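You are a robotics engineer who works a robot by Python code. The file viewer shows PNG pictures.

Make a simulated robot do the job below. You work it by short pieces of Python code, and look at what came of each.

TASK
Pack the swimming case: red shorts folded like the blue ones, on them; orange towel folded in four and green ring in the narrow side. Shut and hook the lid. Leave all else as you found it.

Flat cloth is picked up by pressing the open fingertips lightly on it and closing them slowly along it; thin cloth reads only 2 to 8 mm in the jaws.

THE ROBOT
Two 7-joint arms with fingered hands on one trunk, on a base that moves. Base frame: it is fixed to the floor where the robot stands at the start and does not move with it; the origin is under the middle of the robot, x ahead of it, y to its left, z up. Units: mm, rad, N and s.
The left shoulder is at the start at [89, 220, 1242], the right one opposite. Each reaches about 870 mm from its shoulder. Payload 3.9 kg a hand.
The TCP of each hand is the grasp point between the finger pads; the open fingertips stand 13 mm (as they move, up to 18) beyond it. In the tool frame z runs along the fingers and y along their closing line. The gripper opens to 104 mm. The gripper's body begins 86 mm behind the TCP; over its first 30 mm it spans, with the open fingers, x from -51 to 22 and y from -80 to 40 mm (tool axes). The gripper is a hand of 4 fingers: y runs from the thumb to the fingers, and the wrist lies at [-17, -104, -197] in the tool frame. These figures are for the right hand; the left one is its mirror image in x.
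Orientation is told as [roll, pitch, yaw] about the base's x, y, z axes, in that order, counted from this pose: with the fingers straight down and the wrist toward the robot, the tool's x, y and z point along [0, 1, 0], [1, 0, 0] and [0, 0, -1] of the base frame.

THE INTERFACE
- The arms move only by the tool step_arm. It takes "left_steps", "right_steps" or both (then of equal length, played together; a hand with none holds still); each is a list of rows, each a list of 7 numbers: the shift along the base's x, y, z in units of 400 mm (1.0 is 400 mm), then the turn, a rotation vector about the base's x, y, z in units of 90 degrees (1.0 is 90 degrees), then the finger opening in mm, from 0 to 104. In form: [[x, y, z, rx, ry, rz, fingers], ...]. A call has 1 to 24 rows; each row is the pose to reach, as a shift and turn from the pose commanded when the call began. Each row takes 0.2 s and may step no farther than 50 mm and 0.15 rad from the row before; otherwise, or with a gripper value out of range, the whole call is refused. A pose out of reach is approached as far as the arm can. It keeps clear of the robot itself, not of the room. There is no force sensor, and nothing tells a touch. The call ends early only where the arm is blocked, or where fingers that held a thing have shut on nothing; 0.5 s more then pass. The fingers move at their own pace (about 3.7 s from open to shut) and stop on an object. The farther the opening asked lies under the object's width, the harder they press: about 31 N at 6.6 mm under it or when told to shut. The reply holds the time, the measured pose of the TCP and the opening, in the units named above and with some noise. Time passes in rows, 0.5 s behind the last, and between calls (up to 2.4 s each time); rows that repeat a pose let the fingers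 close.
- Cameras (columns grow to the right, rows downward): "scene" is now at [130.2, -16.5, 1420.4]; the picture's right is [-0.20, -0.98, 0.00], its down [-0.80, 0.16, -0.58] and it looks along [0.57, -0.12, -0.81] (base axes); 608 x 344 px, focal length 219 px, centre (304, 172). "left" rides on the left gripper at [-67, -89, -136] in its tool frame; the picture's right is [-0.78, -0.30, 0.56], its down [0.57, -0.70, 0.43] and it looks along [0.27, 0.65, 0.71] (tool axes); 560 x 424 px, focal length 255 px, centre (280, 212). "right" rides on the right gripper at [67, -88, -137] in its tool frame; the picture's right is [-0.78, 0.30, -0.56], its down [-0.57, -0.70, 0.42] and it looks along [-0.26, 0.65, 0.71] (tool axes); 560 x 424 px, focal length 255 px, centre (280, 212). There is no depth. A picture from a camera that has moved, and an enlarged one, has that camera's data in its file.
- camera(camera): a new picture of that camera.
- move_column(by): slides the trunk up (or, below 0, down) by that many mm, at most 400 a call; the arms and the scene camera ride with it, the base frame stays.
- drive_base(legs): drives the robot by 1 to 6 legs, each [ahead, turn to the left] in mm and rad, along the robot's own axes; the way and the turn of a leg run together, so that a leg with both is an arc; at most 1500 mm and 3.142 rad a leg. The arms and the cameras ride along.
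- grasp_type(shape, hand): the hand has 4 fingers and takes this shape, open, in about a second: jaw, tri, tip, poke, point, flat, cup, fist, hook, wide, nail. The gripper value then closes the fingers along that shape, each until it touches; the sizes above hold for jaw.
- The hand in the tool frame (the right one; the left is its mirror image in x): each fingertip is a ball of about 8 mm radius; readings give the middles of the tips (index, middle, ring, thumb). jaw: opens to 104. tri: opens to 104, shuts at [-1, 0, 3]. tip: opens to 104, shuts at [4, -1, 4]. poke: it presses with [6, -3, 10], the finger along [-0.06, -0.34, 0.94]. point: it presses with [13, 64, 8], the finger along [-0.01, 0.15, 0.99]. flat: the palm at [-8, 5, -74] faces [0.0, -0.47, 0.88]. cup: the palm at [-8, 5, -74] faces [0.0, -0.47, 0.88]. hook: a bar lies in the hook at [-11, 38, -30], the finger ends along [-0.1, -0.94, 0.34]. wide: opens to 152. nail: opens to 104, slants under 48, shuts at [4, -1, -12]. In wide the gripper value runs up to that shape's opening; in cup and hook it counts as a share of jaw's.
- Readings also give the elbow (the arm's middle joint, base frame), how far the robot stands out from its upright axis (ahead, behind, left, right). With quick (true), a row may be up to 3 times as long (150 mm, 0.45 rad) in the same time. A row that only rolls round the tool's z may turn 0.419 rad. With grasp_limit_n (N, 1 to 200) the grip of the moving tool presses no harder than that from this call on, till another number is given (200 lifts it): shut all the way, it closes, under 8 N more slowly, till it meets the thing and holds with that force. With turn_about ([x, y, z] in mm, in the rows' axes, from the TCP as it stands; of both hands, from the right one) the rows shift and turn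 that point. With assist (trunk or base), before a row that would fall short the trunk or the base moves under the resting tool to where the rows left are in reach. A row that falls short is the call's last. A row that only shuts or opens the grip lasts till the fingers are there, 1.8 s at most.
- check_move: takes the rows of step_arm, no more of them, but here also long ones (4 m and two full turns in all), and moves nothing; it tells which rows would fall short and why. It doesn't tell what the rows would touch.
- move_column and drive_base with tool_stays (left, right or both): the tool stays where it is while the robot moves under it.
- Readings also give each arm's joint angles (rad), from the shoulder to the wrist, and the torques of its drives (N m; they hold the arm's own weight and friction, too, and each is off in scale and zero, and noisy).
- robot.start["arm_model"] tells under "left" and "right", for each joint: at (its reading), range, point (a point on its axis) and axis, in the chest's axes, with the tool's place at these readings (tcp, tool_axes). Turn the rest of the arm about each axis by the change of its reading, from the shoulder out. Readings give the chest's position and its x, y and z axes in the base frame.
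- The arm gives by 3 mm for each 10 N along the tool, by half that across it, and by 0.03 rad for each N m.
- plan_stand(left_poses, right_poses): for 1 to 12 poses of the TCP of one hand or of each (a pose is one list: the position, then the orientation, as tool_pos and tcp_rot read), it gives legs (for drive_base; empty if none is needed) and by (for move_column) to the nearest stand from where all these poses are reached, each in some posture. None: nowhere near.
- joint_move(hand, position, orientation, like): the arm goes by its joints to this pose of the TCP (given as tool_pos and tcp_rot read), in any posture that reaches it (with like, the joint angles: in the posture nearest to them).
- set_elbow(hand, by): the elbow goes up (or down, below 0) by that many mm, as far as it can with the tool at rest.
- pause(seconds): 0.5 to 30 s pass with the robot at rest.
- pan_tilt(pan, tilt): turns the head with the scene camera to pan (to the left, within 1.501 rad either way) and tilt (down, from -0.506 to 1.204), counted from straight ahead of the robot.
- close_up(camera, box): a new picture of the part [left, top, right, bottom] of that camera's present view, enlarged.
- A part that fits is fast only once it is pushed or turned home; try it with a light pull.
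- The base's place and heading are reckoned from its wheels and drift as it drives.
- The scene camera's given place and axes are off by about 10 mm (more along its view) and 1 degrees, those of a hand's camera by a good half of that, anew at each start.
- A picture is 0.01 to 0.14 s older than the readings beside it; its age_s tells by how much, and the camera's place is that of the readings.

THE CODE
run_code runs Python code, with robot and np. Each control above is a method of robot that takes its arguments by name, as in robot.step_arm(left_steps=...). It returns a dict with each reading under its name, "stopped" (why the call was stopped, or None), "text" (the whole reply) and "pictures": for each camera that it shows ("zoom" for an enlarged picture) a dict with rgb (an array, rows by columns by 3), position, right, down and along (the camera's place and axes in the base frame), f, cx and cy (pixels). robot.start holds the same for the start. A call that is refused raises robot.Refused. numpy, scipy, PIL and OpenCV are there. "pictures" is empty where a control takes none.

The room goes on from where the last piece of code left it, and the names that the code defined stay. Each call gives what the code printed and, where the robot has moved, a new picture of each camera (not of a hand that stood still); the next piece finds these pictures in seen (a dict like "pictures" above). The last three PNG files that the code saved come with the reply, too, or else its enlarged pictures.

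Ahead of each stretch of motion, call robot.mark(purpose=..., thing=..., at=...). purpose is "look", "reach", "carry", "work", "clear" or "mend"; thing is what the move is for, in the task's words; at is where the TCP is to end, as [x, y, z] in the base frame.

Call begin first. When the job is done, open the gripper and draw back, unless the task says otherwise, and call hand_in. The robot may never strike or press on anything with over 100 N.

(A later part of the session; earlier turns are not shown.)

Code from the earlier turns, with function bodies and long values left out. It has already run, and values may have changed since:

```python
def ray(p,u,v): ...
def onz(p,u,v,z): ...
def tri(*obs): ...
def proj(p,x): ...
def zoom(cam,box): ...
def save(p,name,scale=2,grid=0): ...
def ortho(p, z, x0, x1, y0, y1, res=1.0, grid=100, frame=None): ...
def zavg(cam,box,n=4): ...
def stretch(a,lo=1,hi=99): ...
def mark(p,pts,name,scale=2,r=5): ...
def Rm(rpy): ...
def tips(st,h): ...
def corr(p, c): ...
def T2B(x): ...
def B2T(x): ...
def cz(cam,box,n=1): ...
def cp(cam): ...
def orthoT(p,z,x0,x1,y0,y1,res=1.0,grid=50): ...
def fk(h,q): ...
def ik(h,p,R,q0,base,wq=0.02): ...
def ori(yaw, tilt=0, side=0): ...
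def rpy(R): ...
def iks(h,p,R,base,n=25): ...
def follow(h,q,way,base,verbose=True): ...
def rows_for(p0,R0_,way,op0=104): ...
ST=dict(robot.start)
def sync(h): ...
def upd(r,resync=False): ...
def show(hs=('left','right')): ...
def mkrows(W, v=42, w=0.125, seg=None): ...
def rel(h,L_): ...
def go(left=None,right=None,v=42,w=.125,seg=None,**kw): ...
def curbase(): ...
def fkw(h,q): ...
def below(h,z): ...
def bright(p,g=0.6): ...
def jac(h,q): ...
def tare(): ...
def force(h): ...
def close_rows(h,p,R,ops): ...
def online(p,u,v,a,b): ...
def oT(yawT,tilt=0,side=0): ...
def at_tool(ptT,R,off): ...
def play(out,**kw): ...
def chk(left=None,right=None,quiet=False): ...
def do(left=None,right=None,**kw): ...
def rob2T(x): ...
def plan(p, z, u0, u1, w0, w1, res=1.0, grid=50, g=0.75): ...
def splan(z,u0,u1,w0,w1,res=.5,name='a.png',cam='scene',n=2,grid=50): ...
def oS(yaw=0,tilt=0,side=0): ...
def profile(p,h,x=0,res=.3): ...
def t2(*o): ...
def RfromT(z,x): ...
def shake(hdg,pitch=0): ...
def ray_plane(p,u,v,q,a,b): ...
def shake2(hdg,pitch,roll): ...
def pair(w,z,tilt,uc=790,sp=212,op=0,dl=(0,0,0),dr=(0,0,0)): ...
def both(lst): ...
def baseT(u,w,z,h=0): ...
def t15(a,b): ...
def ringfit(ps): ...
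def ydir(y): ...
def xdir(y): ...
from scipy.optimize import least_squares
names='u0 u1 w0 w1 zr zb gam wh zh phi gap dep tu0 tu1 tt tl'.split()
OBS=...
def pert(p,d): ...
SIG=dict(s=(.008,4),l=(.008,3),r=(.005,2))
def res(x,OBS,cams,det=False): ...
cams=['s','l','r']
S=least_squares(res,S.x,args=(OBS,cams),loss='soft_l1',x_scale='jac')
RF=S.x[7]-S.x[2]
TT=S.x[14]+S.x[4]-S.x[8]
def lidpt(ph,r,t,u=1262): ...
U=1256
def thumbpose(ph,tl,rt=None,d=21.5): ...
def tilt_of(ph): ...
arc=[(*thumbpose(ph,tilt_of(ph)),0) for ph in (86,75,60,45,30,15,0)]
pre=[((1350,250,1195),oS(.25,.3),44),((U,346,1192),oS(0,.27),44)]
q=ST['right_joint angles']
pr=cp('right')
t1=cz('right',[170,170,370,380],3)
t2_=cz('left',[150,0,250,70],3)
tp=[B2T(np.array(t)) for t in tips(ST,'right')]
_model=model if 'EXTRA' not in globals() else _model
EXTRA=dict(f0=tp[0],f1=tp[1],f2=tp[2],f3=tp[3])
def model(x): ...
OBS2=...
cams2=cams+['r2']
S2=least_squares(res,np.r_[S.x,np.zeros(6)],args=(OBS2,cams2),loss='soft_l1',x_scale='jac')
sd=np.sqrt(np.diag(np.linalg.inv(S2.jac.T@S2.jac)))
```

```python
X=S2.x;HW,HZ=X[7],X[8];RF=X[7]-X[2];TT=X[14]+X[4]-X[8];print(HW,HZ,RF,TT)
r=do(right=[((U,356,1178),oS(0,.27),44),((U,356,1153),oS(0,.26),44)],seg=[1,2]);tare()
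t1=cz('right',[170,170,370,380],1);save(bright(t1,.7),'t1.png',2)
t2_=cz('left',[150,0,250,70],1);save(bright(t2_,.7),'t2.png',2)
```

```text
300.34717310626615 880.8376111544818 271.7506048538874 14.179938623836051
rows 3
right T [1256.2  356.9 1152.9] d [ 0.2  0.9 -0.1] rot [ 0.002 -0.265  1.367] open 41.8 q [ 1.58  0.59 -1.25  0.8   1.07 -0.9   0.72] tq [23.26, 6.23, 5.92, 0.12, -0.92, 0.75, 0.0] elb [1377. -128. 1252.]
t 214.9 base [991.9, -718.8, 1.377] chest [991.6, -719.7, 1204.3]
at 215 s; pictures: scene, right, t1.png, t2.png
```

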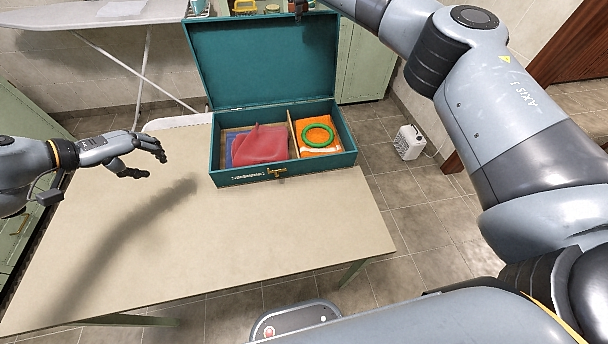

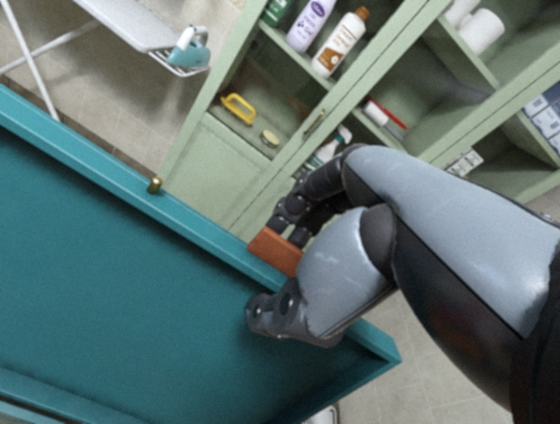

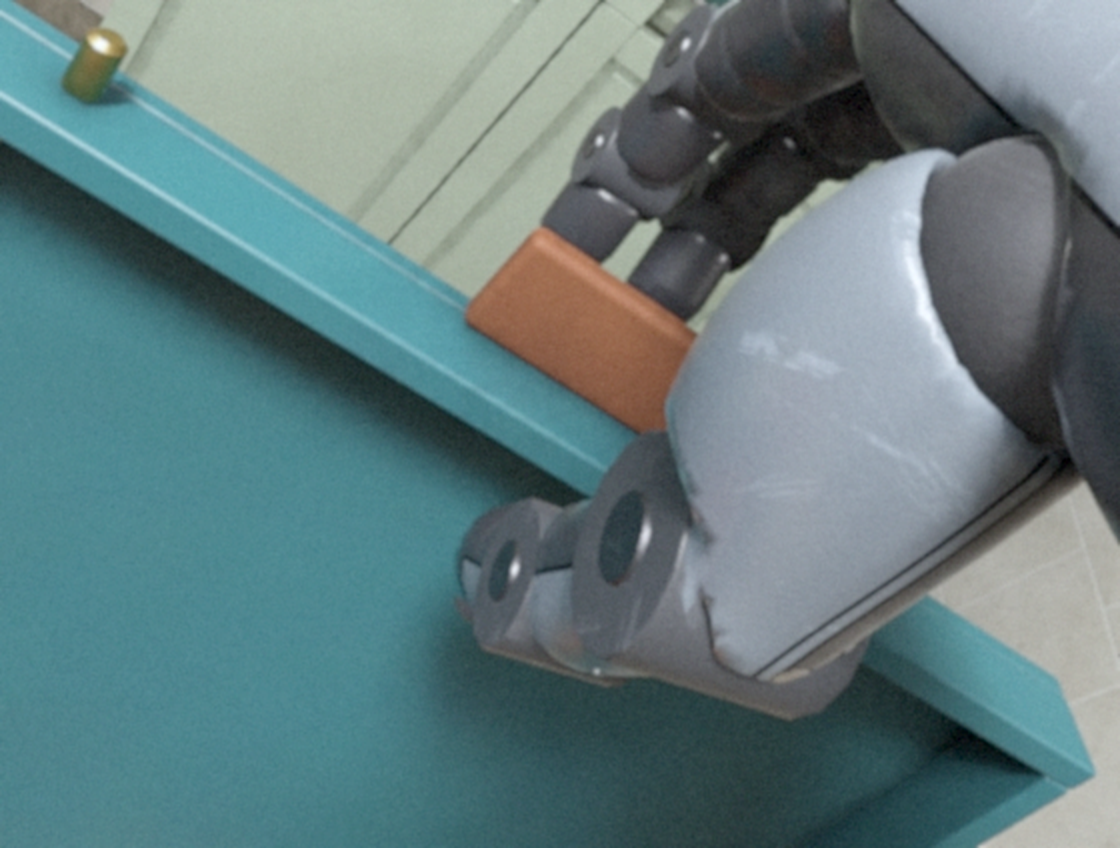

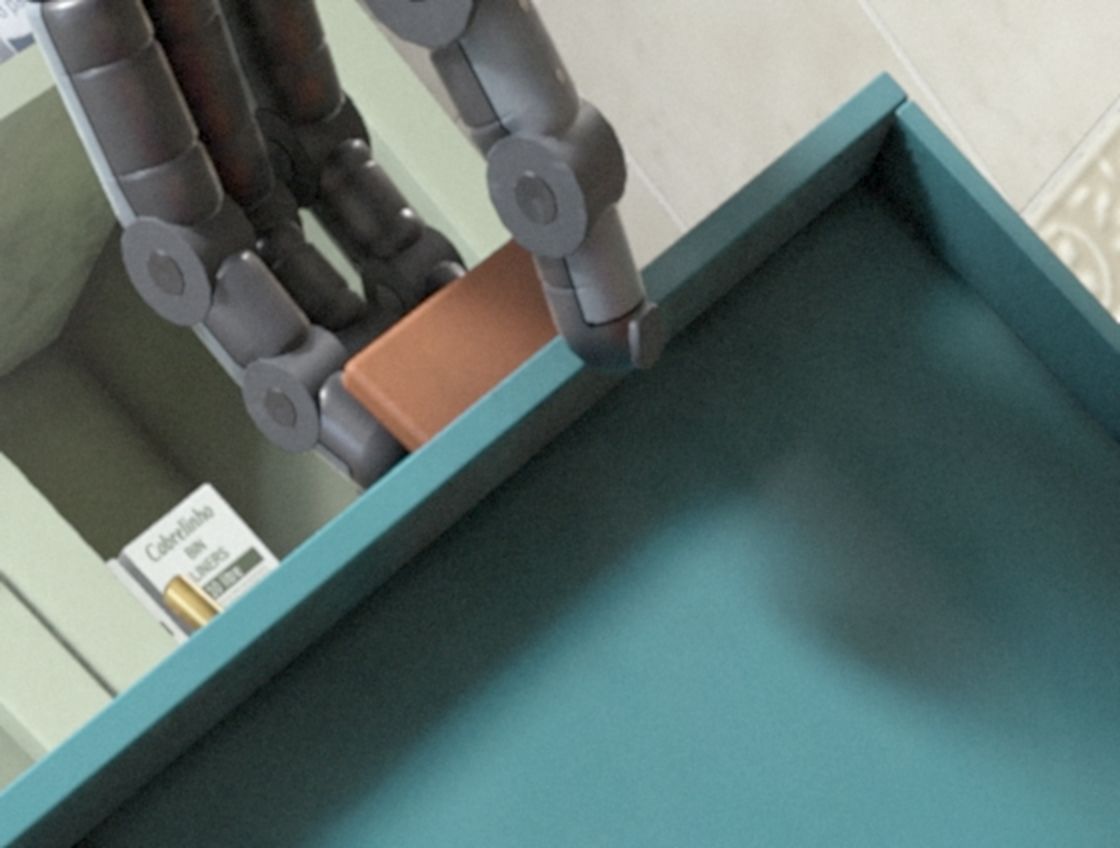

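```python
robot.mark(purpose='work',thing='lid',at=T2B(thumbpose(0,1.25)[0]).tolist())
p87,R87=thumbpose(87,.02,RF+13);print(p87)
r=do(right=[((U,327,1160.5),oS(0,.14),44),(p87,R87,0),(p87,R87,0)],seg=[3,3,1],grasp_limit_n=15)
print(force('right'),ST['right_fingertips'])
t1=cz('right',[170,170,370,380],1);save(bright(t1,.7),'t1.png',2)
t2_=cz('left',[160,0,280,80],1);save(bright(t2_,.7),'t2.png',2)
```

```text
[1256.     302.304 1168.736]
rows 7
right T [1256.7  302.6 1168.5] d [ 0.7  0.3 -0.2] rot [ 0.001 -0.026  1.365] open 30.4 q [ 1.66  0.63 -1.23  0.85  1.27 -1.19  0.62] tq [21.81, 5.31, 5.76, -0.25, -0.99, 0.7, 0.04] elb [1382. -132. 1277.]
t 216.8 base [991.9, -718.8, 1.377] chest [992.0, -719.6, 1203.0]
[-0.2 -1.5  1.9] [[9.1, 29.3, 3.7], [-11.2, 29.0, 3.5], [-31.6, 30.1, 0.4], [0.3, -16.1, 2.8]]
at 218 s; pictures: scene, right, t1.png, t2.png
```

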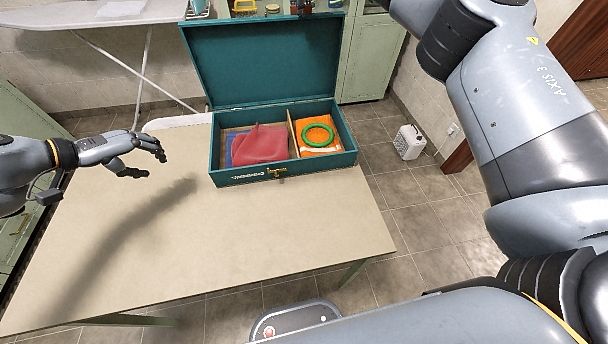

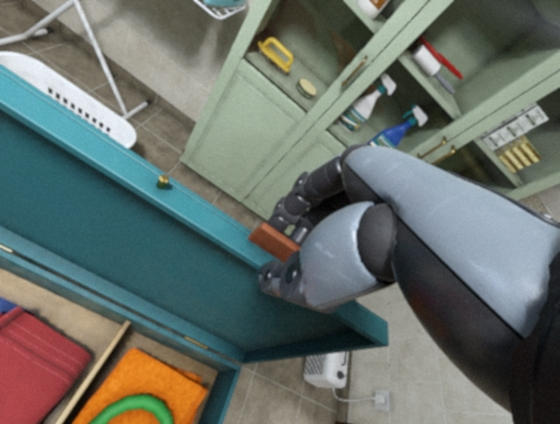

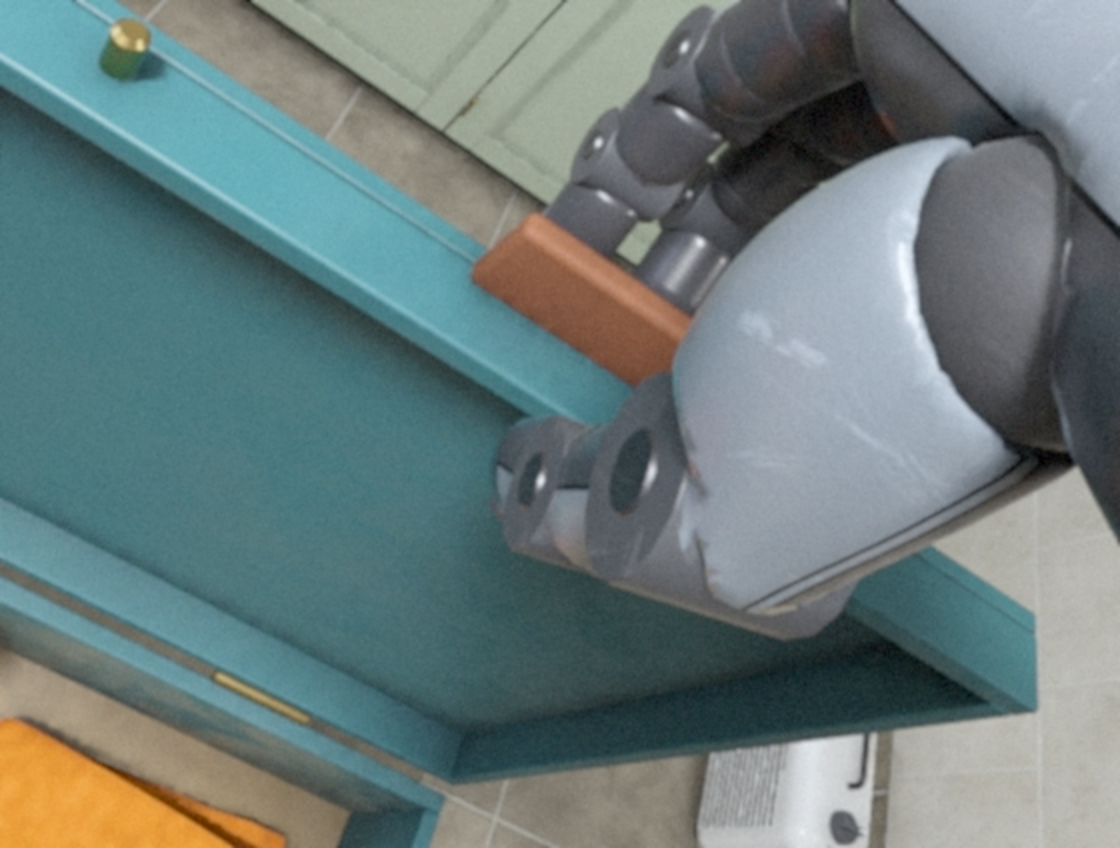

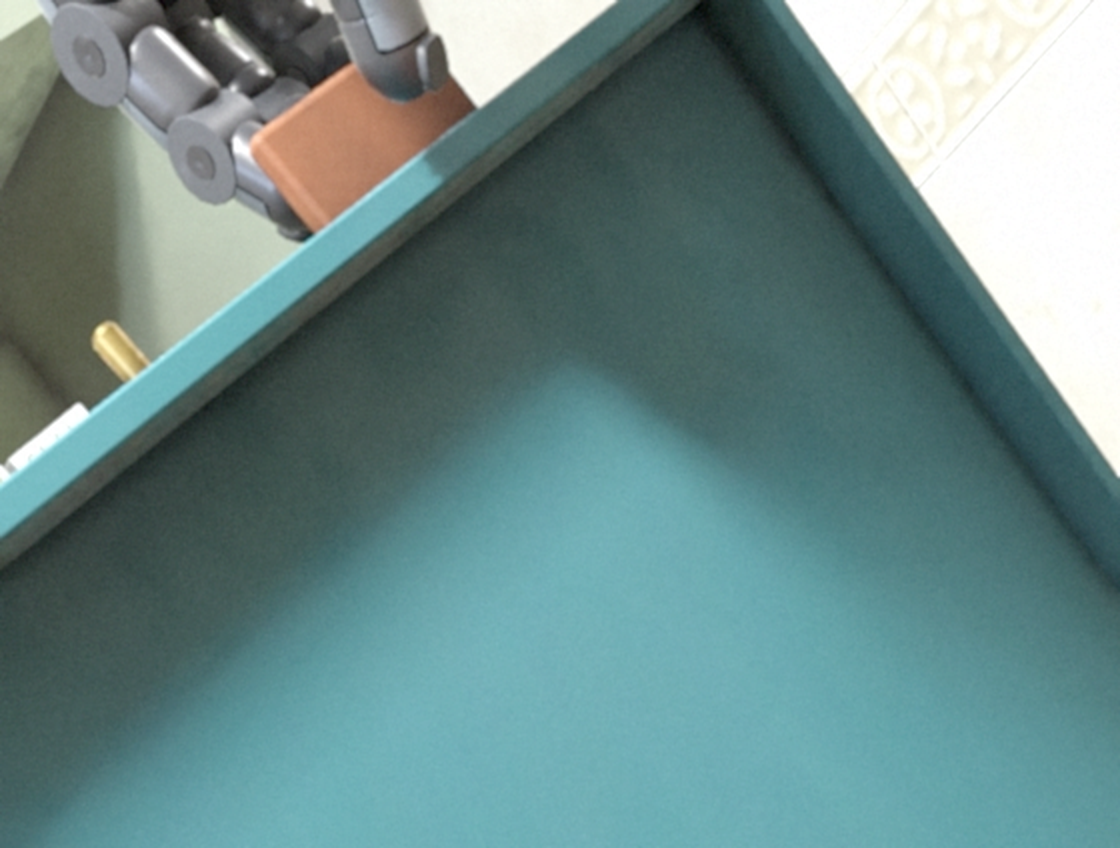

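```python
r=go(right=[(p87,R87,0)],seg=[1])
print(force('right'),ST['right_fingertips'])
t1=cz('right',[170,170,370,380],1);save(bright(t1,.7),'t1.png',2)
t2_=cz('left',[150,0,250,60],1);save(bright(t2_,.7),'t2.png',2)
```

```text
rows 1
right T [1256.4  303.  1168.1] d [ 0.4  0.7 -0.6] rot [ 0.002 -0.026  1.363] open 14.5 q [ 1.66  0.63 -1.23  0.85  1.27 -1.19  0.63] tq [22.8, 6.19, 5.98, -0.48, -0.99, 0.52, 0.01] elb [1382. -132. 1277.]
t 218.9 base [991.9, -718.8, 1.377] chest [991.7, -719.3, 1203.0]
[-0.9  0.3  0.4] [[8.0, 22.2, 3.0], [-11.5, 23.2, 2.7], [-32.9, 23.8, 0.7], [1.0, 4.8, 0.4]]
at 219 s; pictures: scene, right, t1.png, t2.png
```

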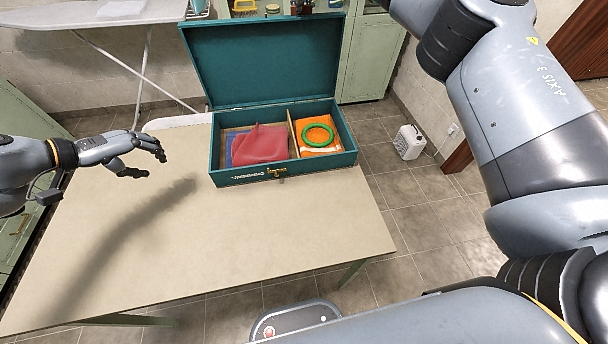

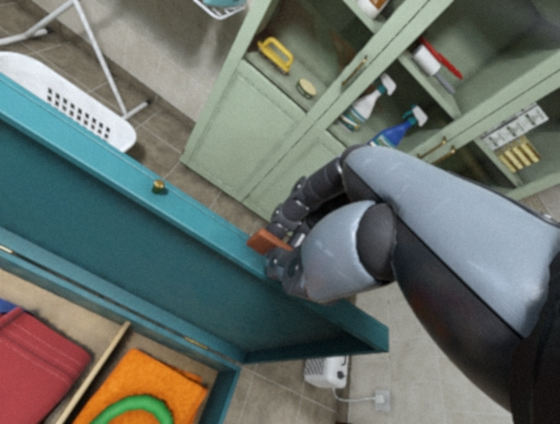

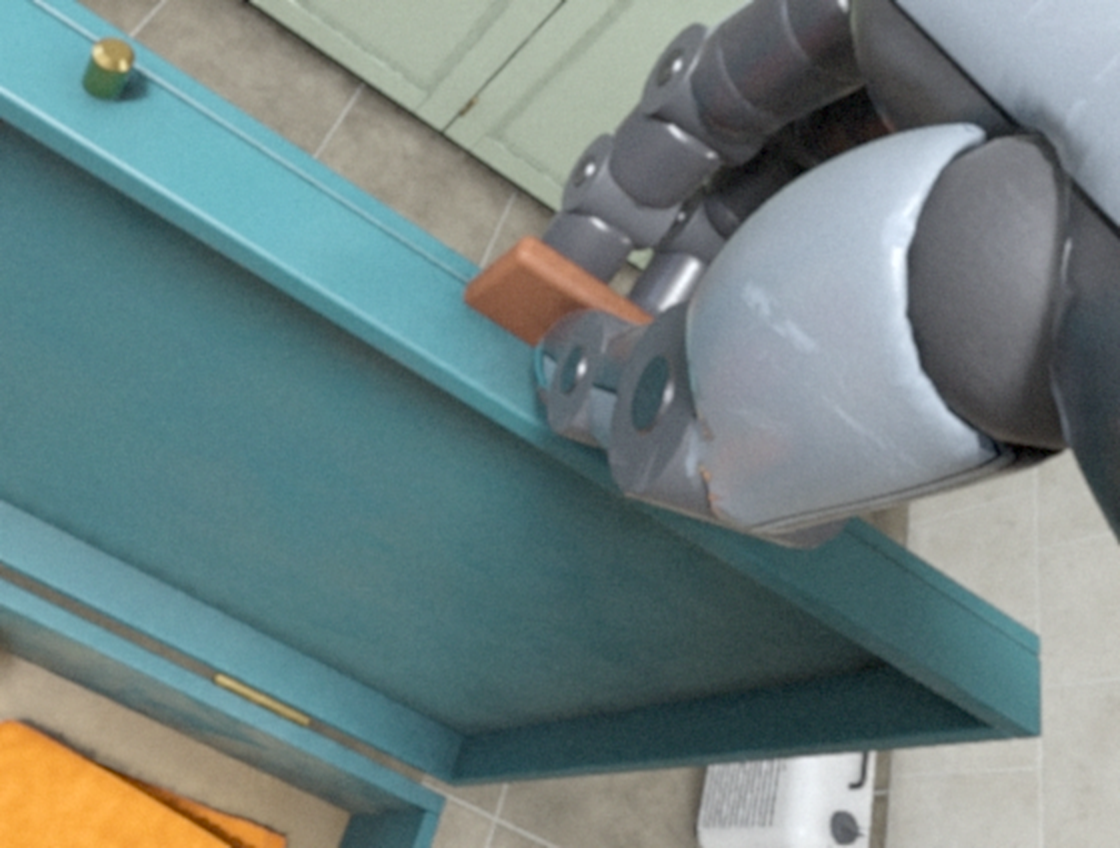

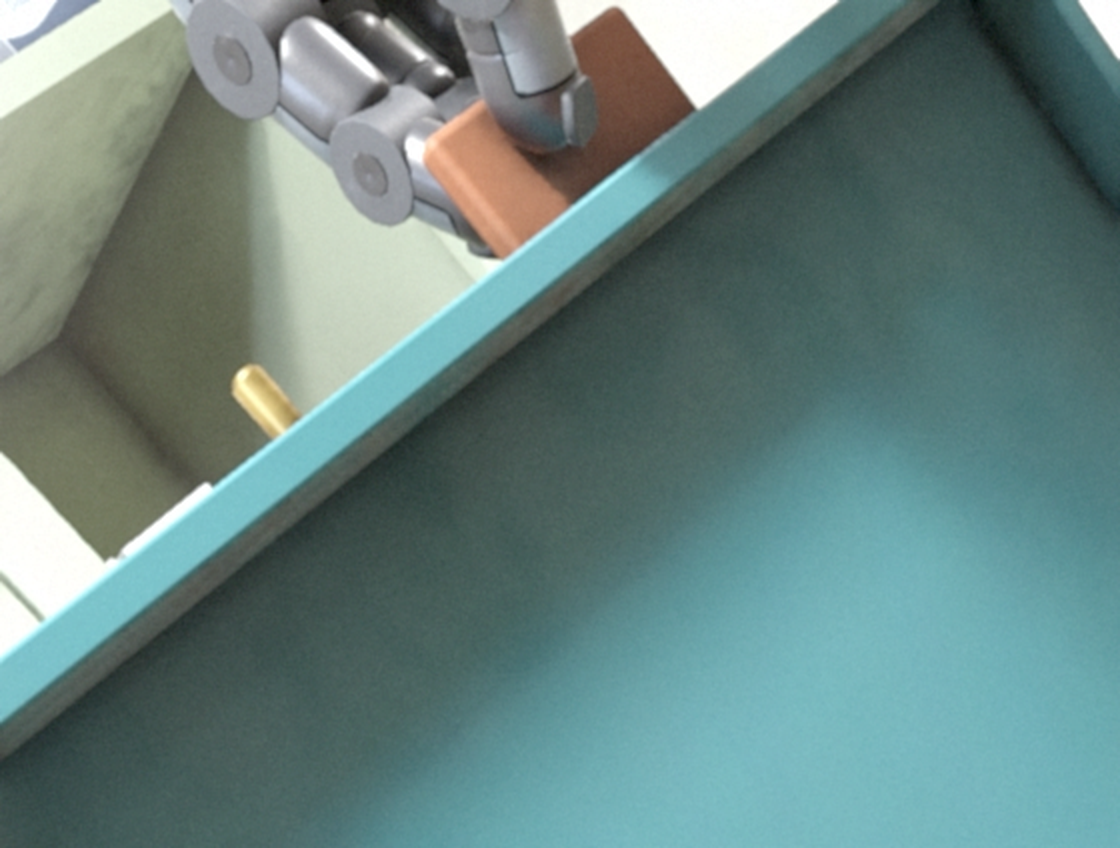

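```python
TL_=lambda ph:np.interp(ph,[0,8,15,30,45,60,75,90],[1.10,1.09,1.06,.95,.76,.52,.26,.026])
RT_=lambda ph:np.interp(ph,[0,15,30,45,75,90],[286,285,284,283,283,286.5])
def lp(ph,off=(4.8,.4),dr=0):
    R_=oS(0,TL_(ph));y=B2T(R_[:,1]);zz=B2T(R_[:,2])
    return (lidpt(ph,RT_(ph)+dr,TT-7,U)-y*off[0]-zz*off[1],R_,0)
phs=[86,81,75,69,63,57,51]
print([lp(a)[0].round().tolist() for a in [90.3]+phs])
r=do(right=[lp(a) for a in phs],seg=[1]*len(phs),grasp_limit_n=5)
print(force('right'),ST['right_fingertips'])
t1=cz('right',[170,170,370,380],1);save(bright(t1,.7),'t1.png',2)
save(bright(cp('left'),.8),'l.png')
```

```text
[[1256.0, 304.0, 1168.0], [1256.0, 283.0, 1166.0], [1256.0, 258.0, 1162.0], [1256.0, 229.0, 1155.0], [1256.0, 201.0, 1146.0], [1256.0, 174.0, 1134.0], [1256.0, 148.0, 1120.0], [1256.0, 124.0, 1103.0]]
rows 7
right T [1256.   123.  1103.2] d [-0.  -0.8  0.6] rot [-0.005 -0.67   1.368] open 11.2 q [ 1.1   1.32 -1.29  2.23  0.04 -1.14  1.7 ] tq [12.75, 5.26, 8.27, 0.48, -0.59, -0.17, -0.04] elb [1574. -251. 1213.]
t 220.7 base [991.9, -718.8, 1.377] chest [991.7, -720.3, 1203.0]
[-4.6  7.2  2.1] [[9.2, 21.3, 3.4], [-11.2, 21.4, 2.3], [-30.9, 23.2, 0.2], [0.7, 1.1, 1.0]]
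at 221 s; pictures: scene, right, t1.png, l.png
```

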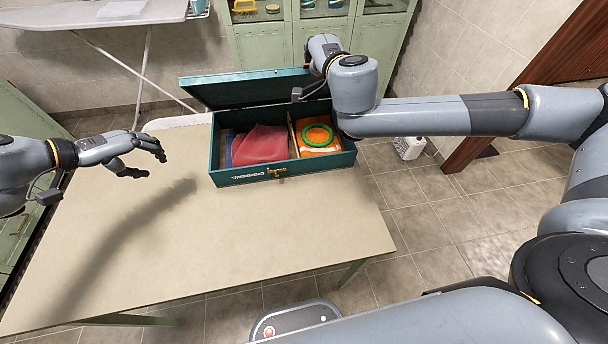

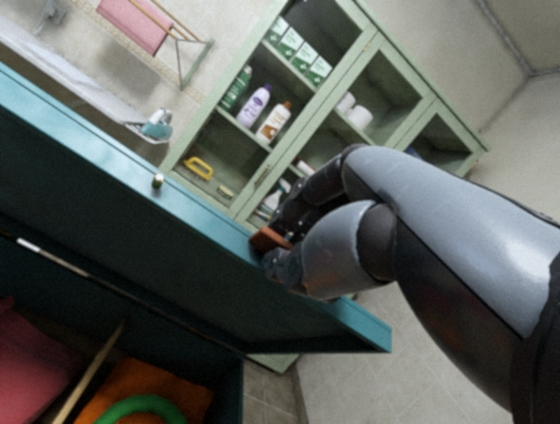

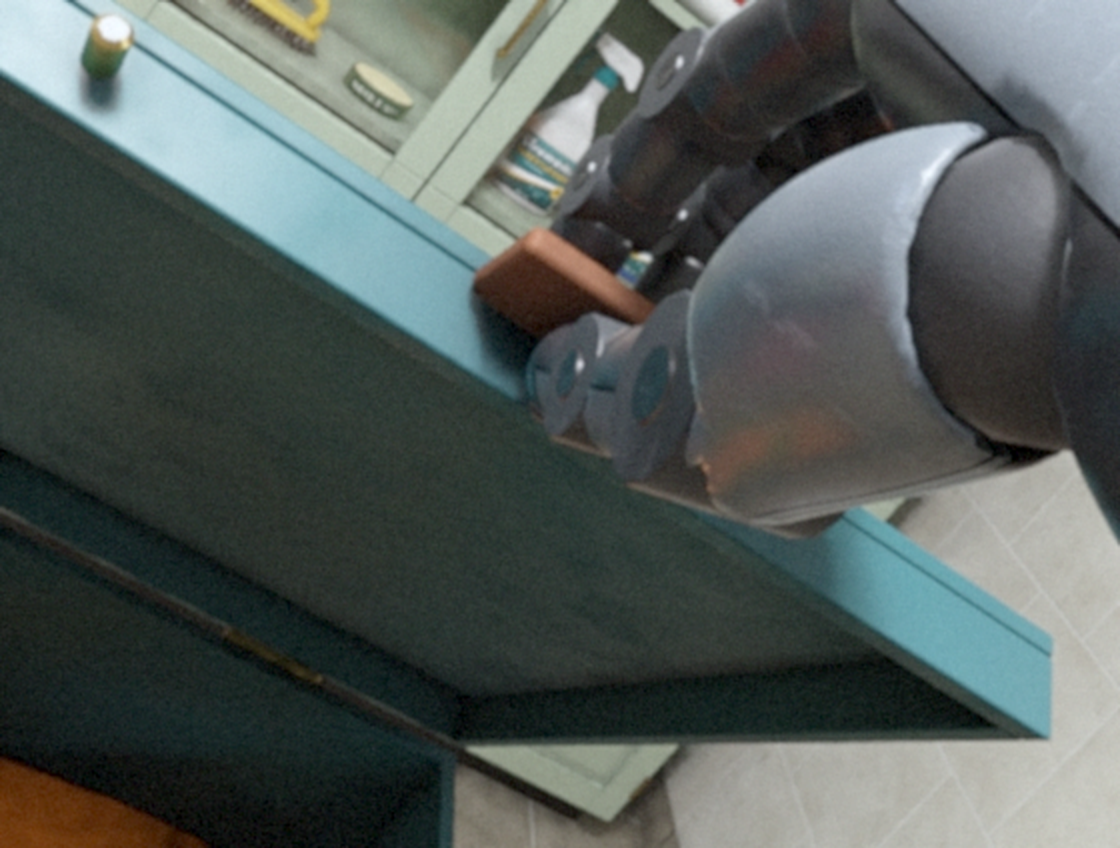

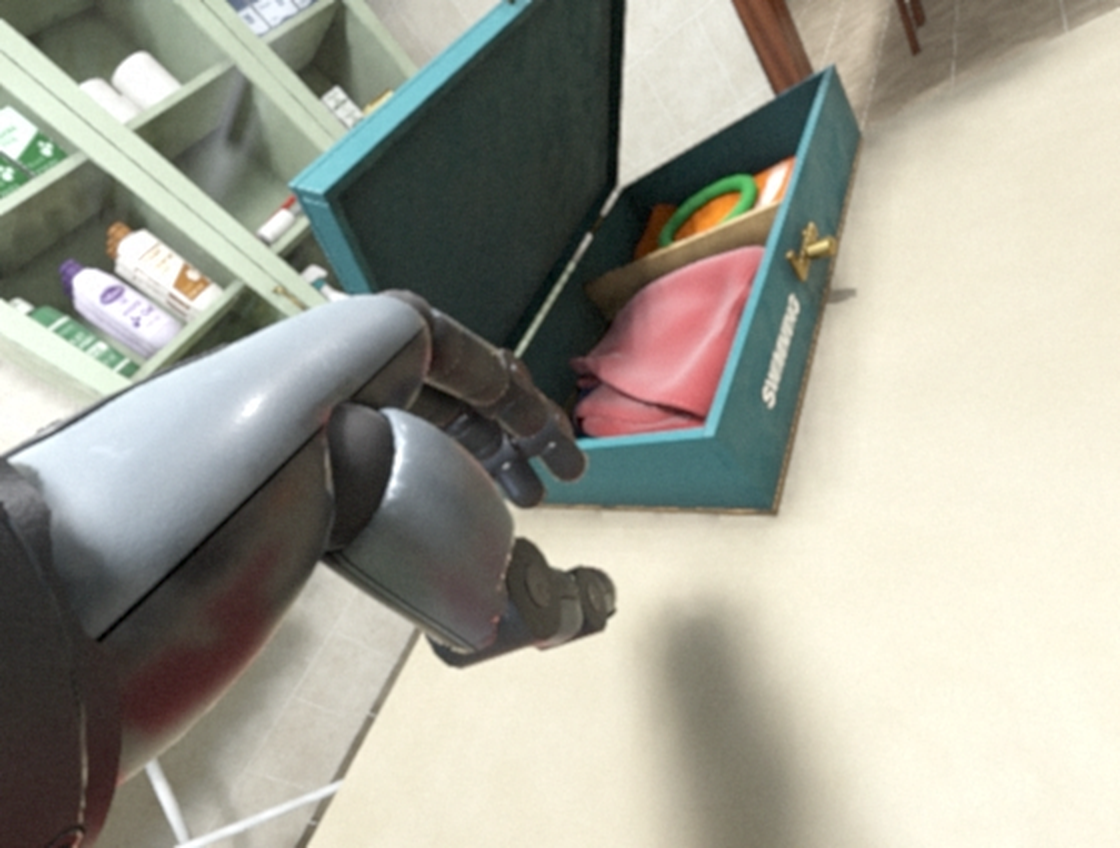

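```python
phs=[45,39,33,27,21,15,10]
r=do(right=[lp(a,(1.5,1),0.5) for a in phs],seg=[1]*len(phs))
print(force('right'),ST['right_fingertips'])
t1=cz('right',[170,170,370,380],1);save(bright(t1,.7),'t1.png',2)
l3=cz('left',[330,0,470,130],1);save(bright(l3,.7),'l3.png',2)
J=fkw('right',ST['right_joint angles']);print(type(J),len(J))
```

```text
rows 7
right T [1255.4   17.   936.5] d [-0.6 -1.5 -0.2] rot [-0.003 -1.087  1.374] open 11.9 q [ 0.67  1.1  -1.6   2.   -1.08 -1.47  2.2 ] tq [11.1, 5.23, 6.86, 3.42, -0.29, -0.85, 0.08] elb [1566. -282. 1096.]
t 222.6 base [991.9, -718.8, 1.377] chest [992.0, -719.8, 1203.4]
[-8.8 20.2 -0.4] [[9.2, 19.4, 2.9], [-11.2, 21.4, 3.2], [-30.9, 23.2, 0.2], [0.8, -1.9, 2.2]]
<class 'tuple'> 3
at 223 s; pictures: scene, right, t1.png, l3.png
```

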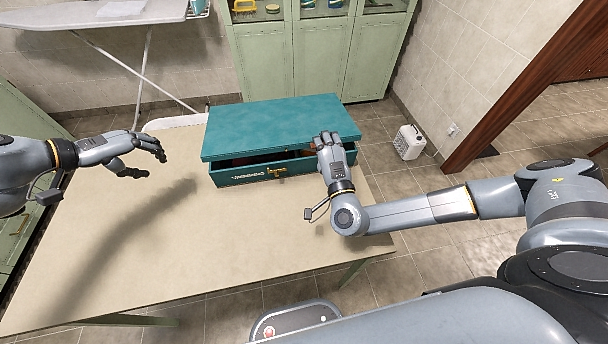

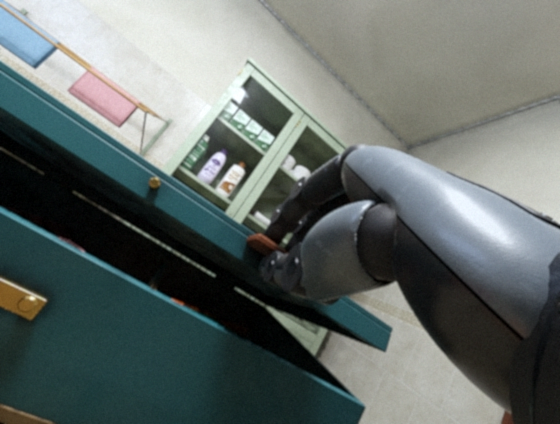

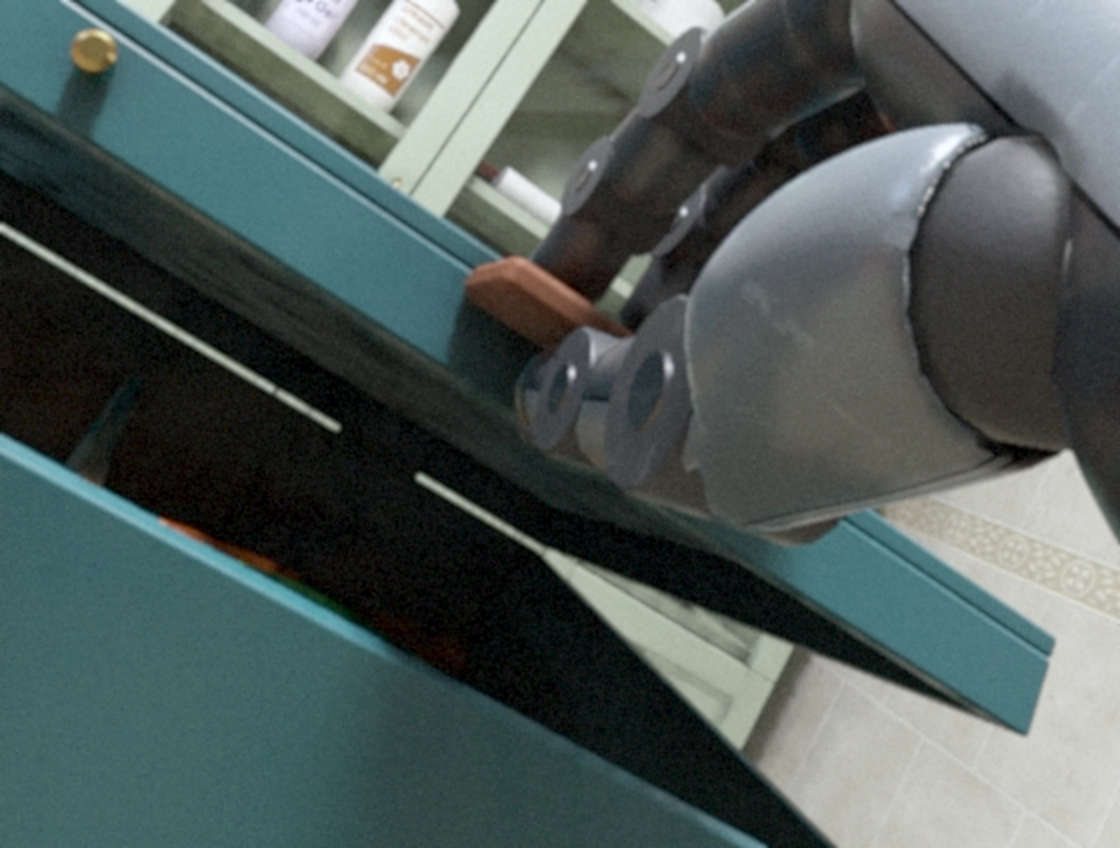

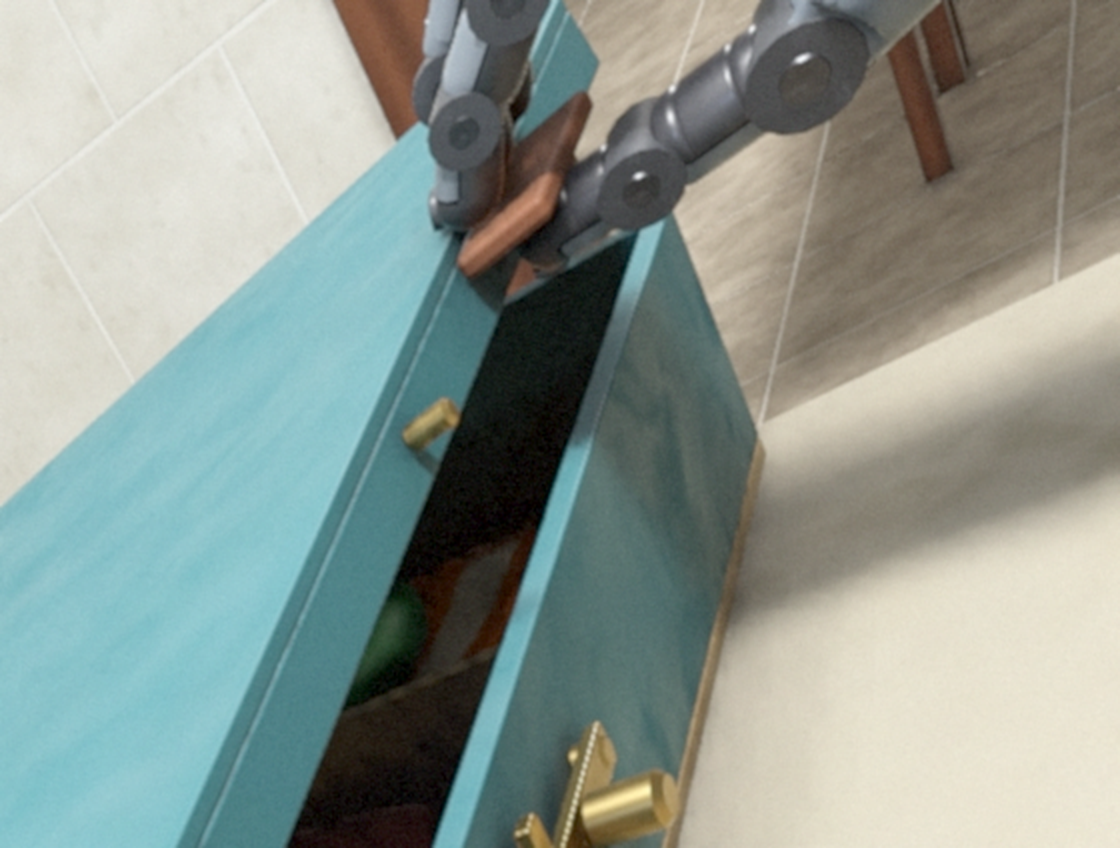

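```python
tare()
r=do(right=[lp(a,(-1.5,2),1.5) for a in (6,2.5,0.3,-.3)],seg=[1]*4)
print(force('right'),ST['right_fingertips'])
t1=cz('right',[0,130,400,424],2);save(bright(t1,.7),'t1.png',2)
l3=cz('left',[350,20,470,150],2);save(bright(l3,.7),'l3.png',2)
```

```text
rows 4
right T [1255.2    9.1  892.2] d [-0.8 -2.6  3.4] rot [ 0.002 -1.115  1.372] open 13.8 q [ 0.61  1.01 -1.62  1.85 -1.17 -1.49  2.28] tq [7.56, 4.5, 4.01, 1.99, 0.9, 0.45, -0.07] elb [1553. -284. 1069.]
t 223.8 base [991.9, -718.9, 1.377] chest [991.2, -721.6, 1203.6]
[ 0.7 -0.4  8.2] [[8.5, 22.0, 3.1], [-11.3, 23.8, 2.9], [-30.9, 23.2, 0.2], [0.8, -1.9, 2.2]]
at 224 s; pictures: scene, right, t1.png, l3.png
```

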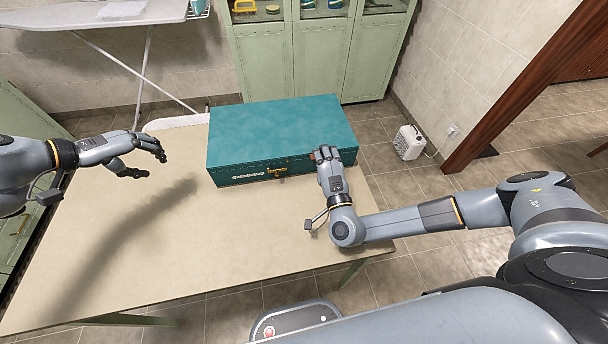

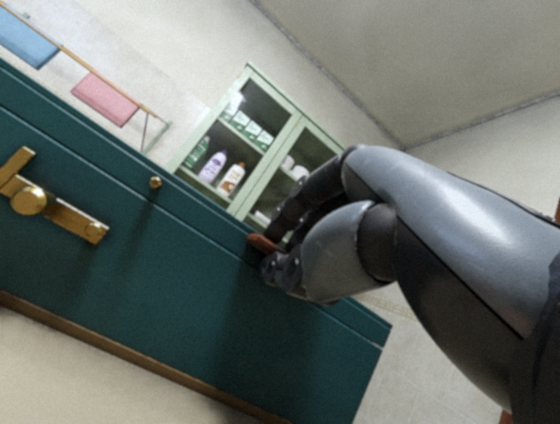

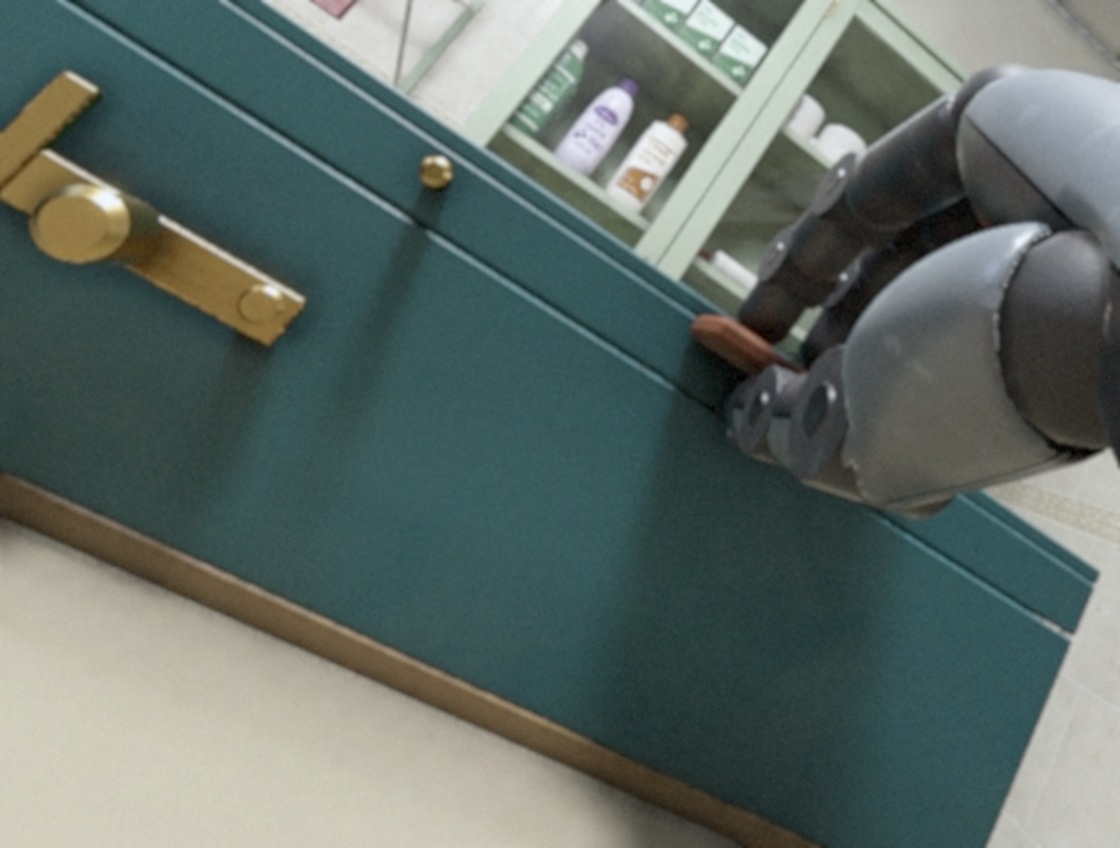

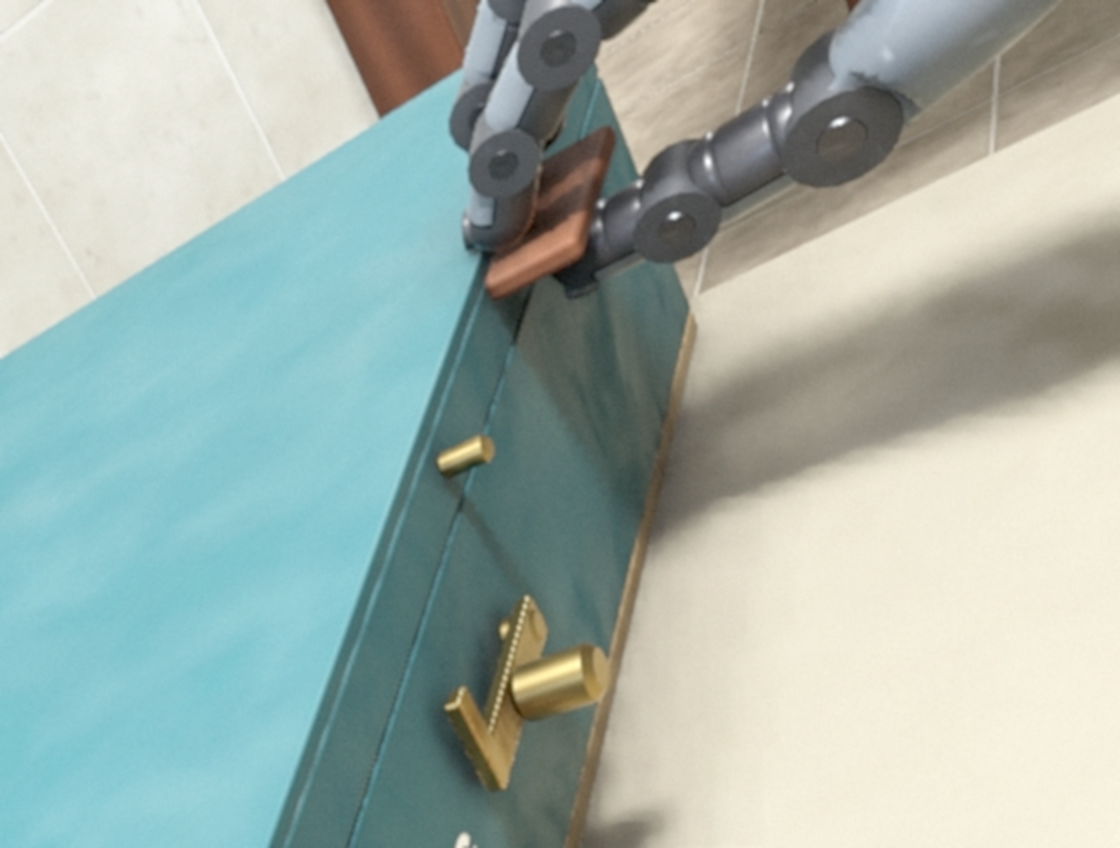

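```python
dl=S2.x[22:28];dr_=S2.x[34:40];ds=S2.x[16:22]
L3=pert(l3,dl);T1=pert(t1,np.r_[dr_[:3]*0,dr_[3:]*0])
h2=cz('scene',[260,155,295,186],4);save(bright(h2,.7),'h2.png',2)
for nm,a,b in [('pivot',(260,303),(536,624)),('knob end',(70,226),(599,675)),('pin end',(435,172),(487,448)),('hook tip',(85,83),(463,697)),('lever end top',(304,298),(528,598)),('tab corner',(708,322),(580,248))]:
    x,e=tri((T1,a[0]/2,a[1]/2),(L3,b[0]/2,b[1]/2));print(nm,B2T(x).round(1),e)
tp=tips(ST,'right');print([B2T(np.array(t)).round(1) for t in tp])
print([ (np.array(proj(L3,t))*2).round() for t in tp],[(np.array(proj(T1,t))*2).round() for t in tp])
print(B2T(np.array(t1['position'])))
print(fkw('right',ST['right_joint angles']))
```

```text
pivot [1153.1   19.   854.2] [1.0, 1.0]
knob end [1127.2    2.4  852.2] [0.9, 0.9]
pin end [1163.3   16.4  894.4] [0.7, 0.7]
hook tip [1105.2   19.9  872.2] [0.5, 0.5]
lever end top [1158.4   20.1  858.7] [0.6, 0.6]
tab corner [1229.2    4.8  899.2] [1.1, 1.1]
[array([1246.6,   21.5,  910.6]), array([1266.4,   22.3,  912.3]), array([1286.1,   19.7,  912.9]), array([1254.4,   10.2,  889.5])]
[array([501., 213.]), array([509., 169.]), array([532., 123.]), array([587., 250.])] [array([772., 318.]), array([832., 354.]), array([893., 391.]), array([769., 411.])]
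[1191.158 -152.047  876.086]
(array([1233.341, -244.546,  891.825]), array([[-0.98 ,  0.089,  0.18 ],
       [ 0.201,  0.432,  0.879],
       [ 0.   ,  0.898, -0.441]]), array([[1155.171, -682.649, 1203.7  ],
       [1224.583, -684.295, 1207.157],
       [1300.723, -661.095, 1172.588],
       [1463.938, -594.046, 1069.073],
       [1408.718, -545.246,  983.359],
       [1205.113, -465.855,  884.697],
       [1215.949, -412.933,  895.04 ]]))
at 224 s; pictures: h2.png
```

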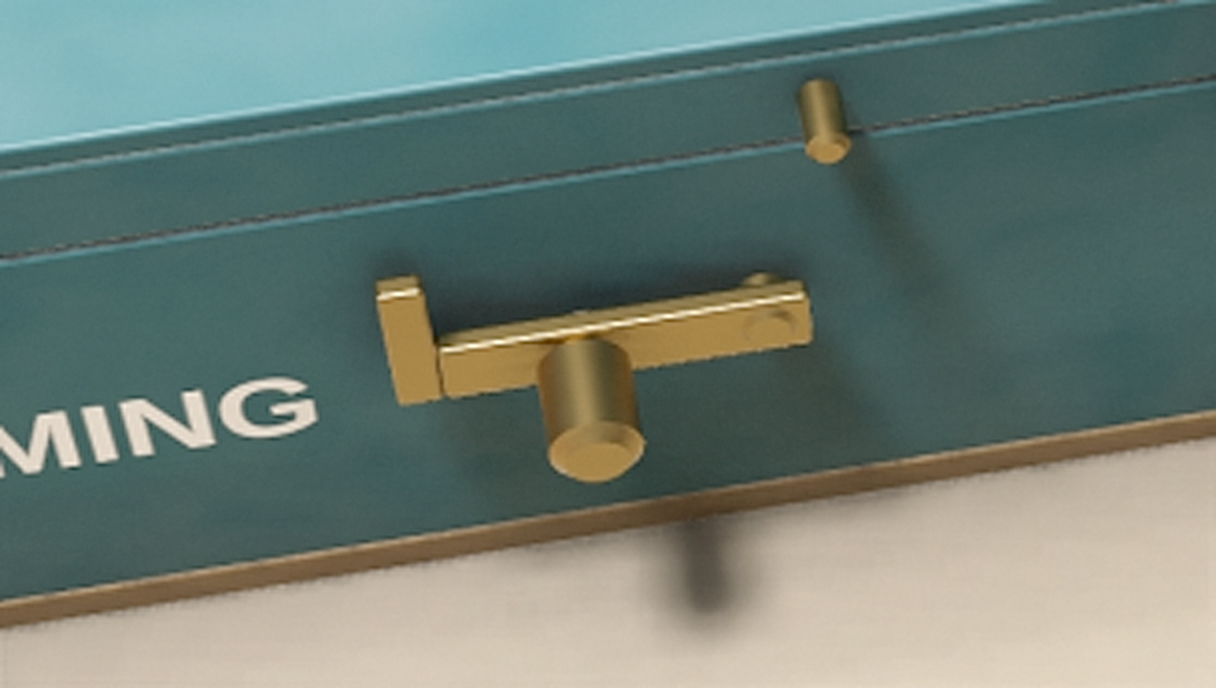

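```python
RH=oS(0,1.0);yH=B2T(RH[:,1]);zH=B2T(RH[:,2]);OP=88
PIV=np.array([1153.2,854.2])
def hk(ang,w=9,rho=25.5,th=(0,-52,2)):
    a=np.radians(ang);return np.array([PIV[0]+rho*np.cos(a),w,PIV[1]+rho*np.sin(a)])-B2T(RH@np.array(th))
print(hk(230),hk(121))
robot.mark(purpose='clear',thing='lid',at=T2B([1245,-20,897]).tolist())
r=do(right=[((1255,9,893),oS(0,1.1),OP),((1243,-20,897),oS(0,1.07),OP)],seg=[2,2],grasp_limit_n=200)
robot.mark(purpose='reach',thing='hook',at=T2B(hk(230)).tolist())
r=do(right=[((1160,-14,889),oS(0,1.01),OP),(hk(230,-14),RH,OP)],seg=[3,3])
print(ST['right_fingertips']);tare()
t1=cz('right',[100,150,380,400],2);save(bright(t1,.7),'t1.png',2)
l3=cz('left',[370,70,460,160],2);save(bright(l3,.7),'l3.png',2)
```

```text
[1136.809   35.413  879.503] [1140.067   35.413  920.895]
rows 4
right T [1243.2  -19.9  896.5] d [ 0.2  0.1 -0.5] rot [ 0.002 -1.07   1.37 ] open 67.8 q [ 0.59  1.02 -1.65  1.95 -1.16 -1.54  2.2 ] tq [9.03, 4.22, 5.23, 4.18, -0.6, -0.74, 0.04] elb [1555. -290. 1068.]
t 225.1 base [991.9, -718.8, 1.377] chest [991.7, -719.9, 1204.1]
rows 6
right T [1136.7   12.8  879. ] d [-0.1  0.4 -0.5] rot [-0.005 -1.     1.367] open 86.6 q [ 0.63  0.66 -1.58  1.75 -1.   -1.52  2.03] tq [10.85, 1.91, 5.58, 5.08, -0.78, -0.47, 0.1] elb [1473. -253. 1013.]
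t 226.7 base [991.9, -718.8, 1.377] chest [991.5, -719.4, 1203.7]
[[12.2, 51.5, 4.0], [-11.2, 52.2, 3.0], [-34.2, 51.9, 0.6], [-0.5, -53.0, 1.8]]
at 227 s; pictures: scene, right, t1.png, l3.png
```

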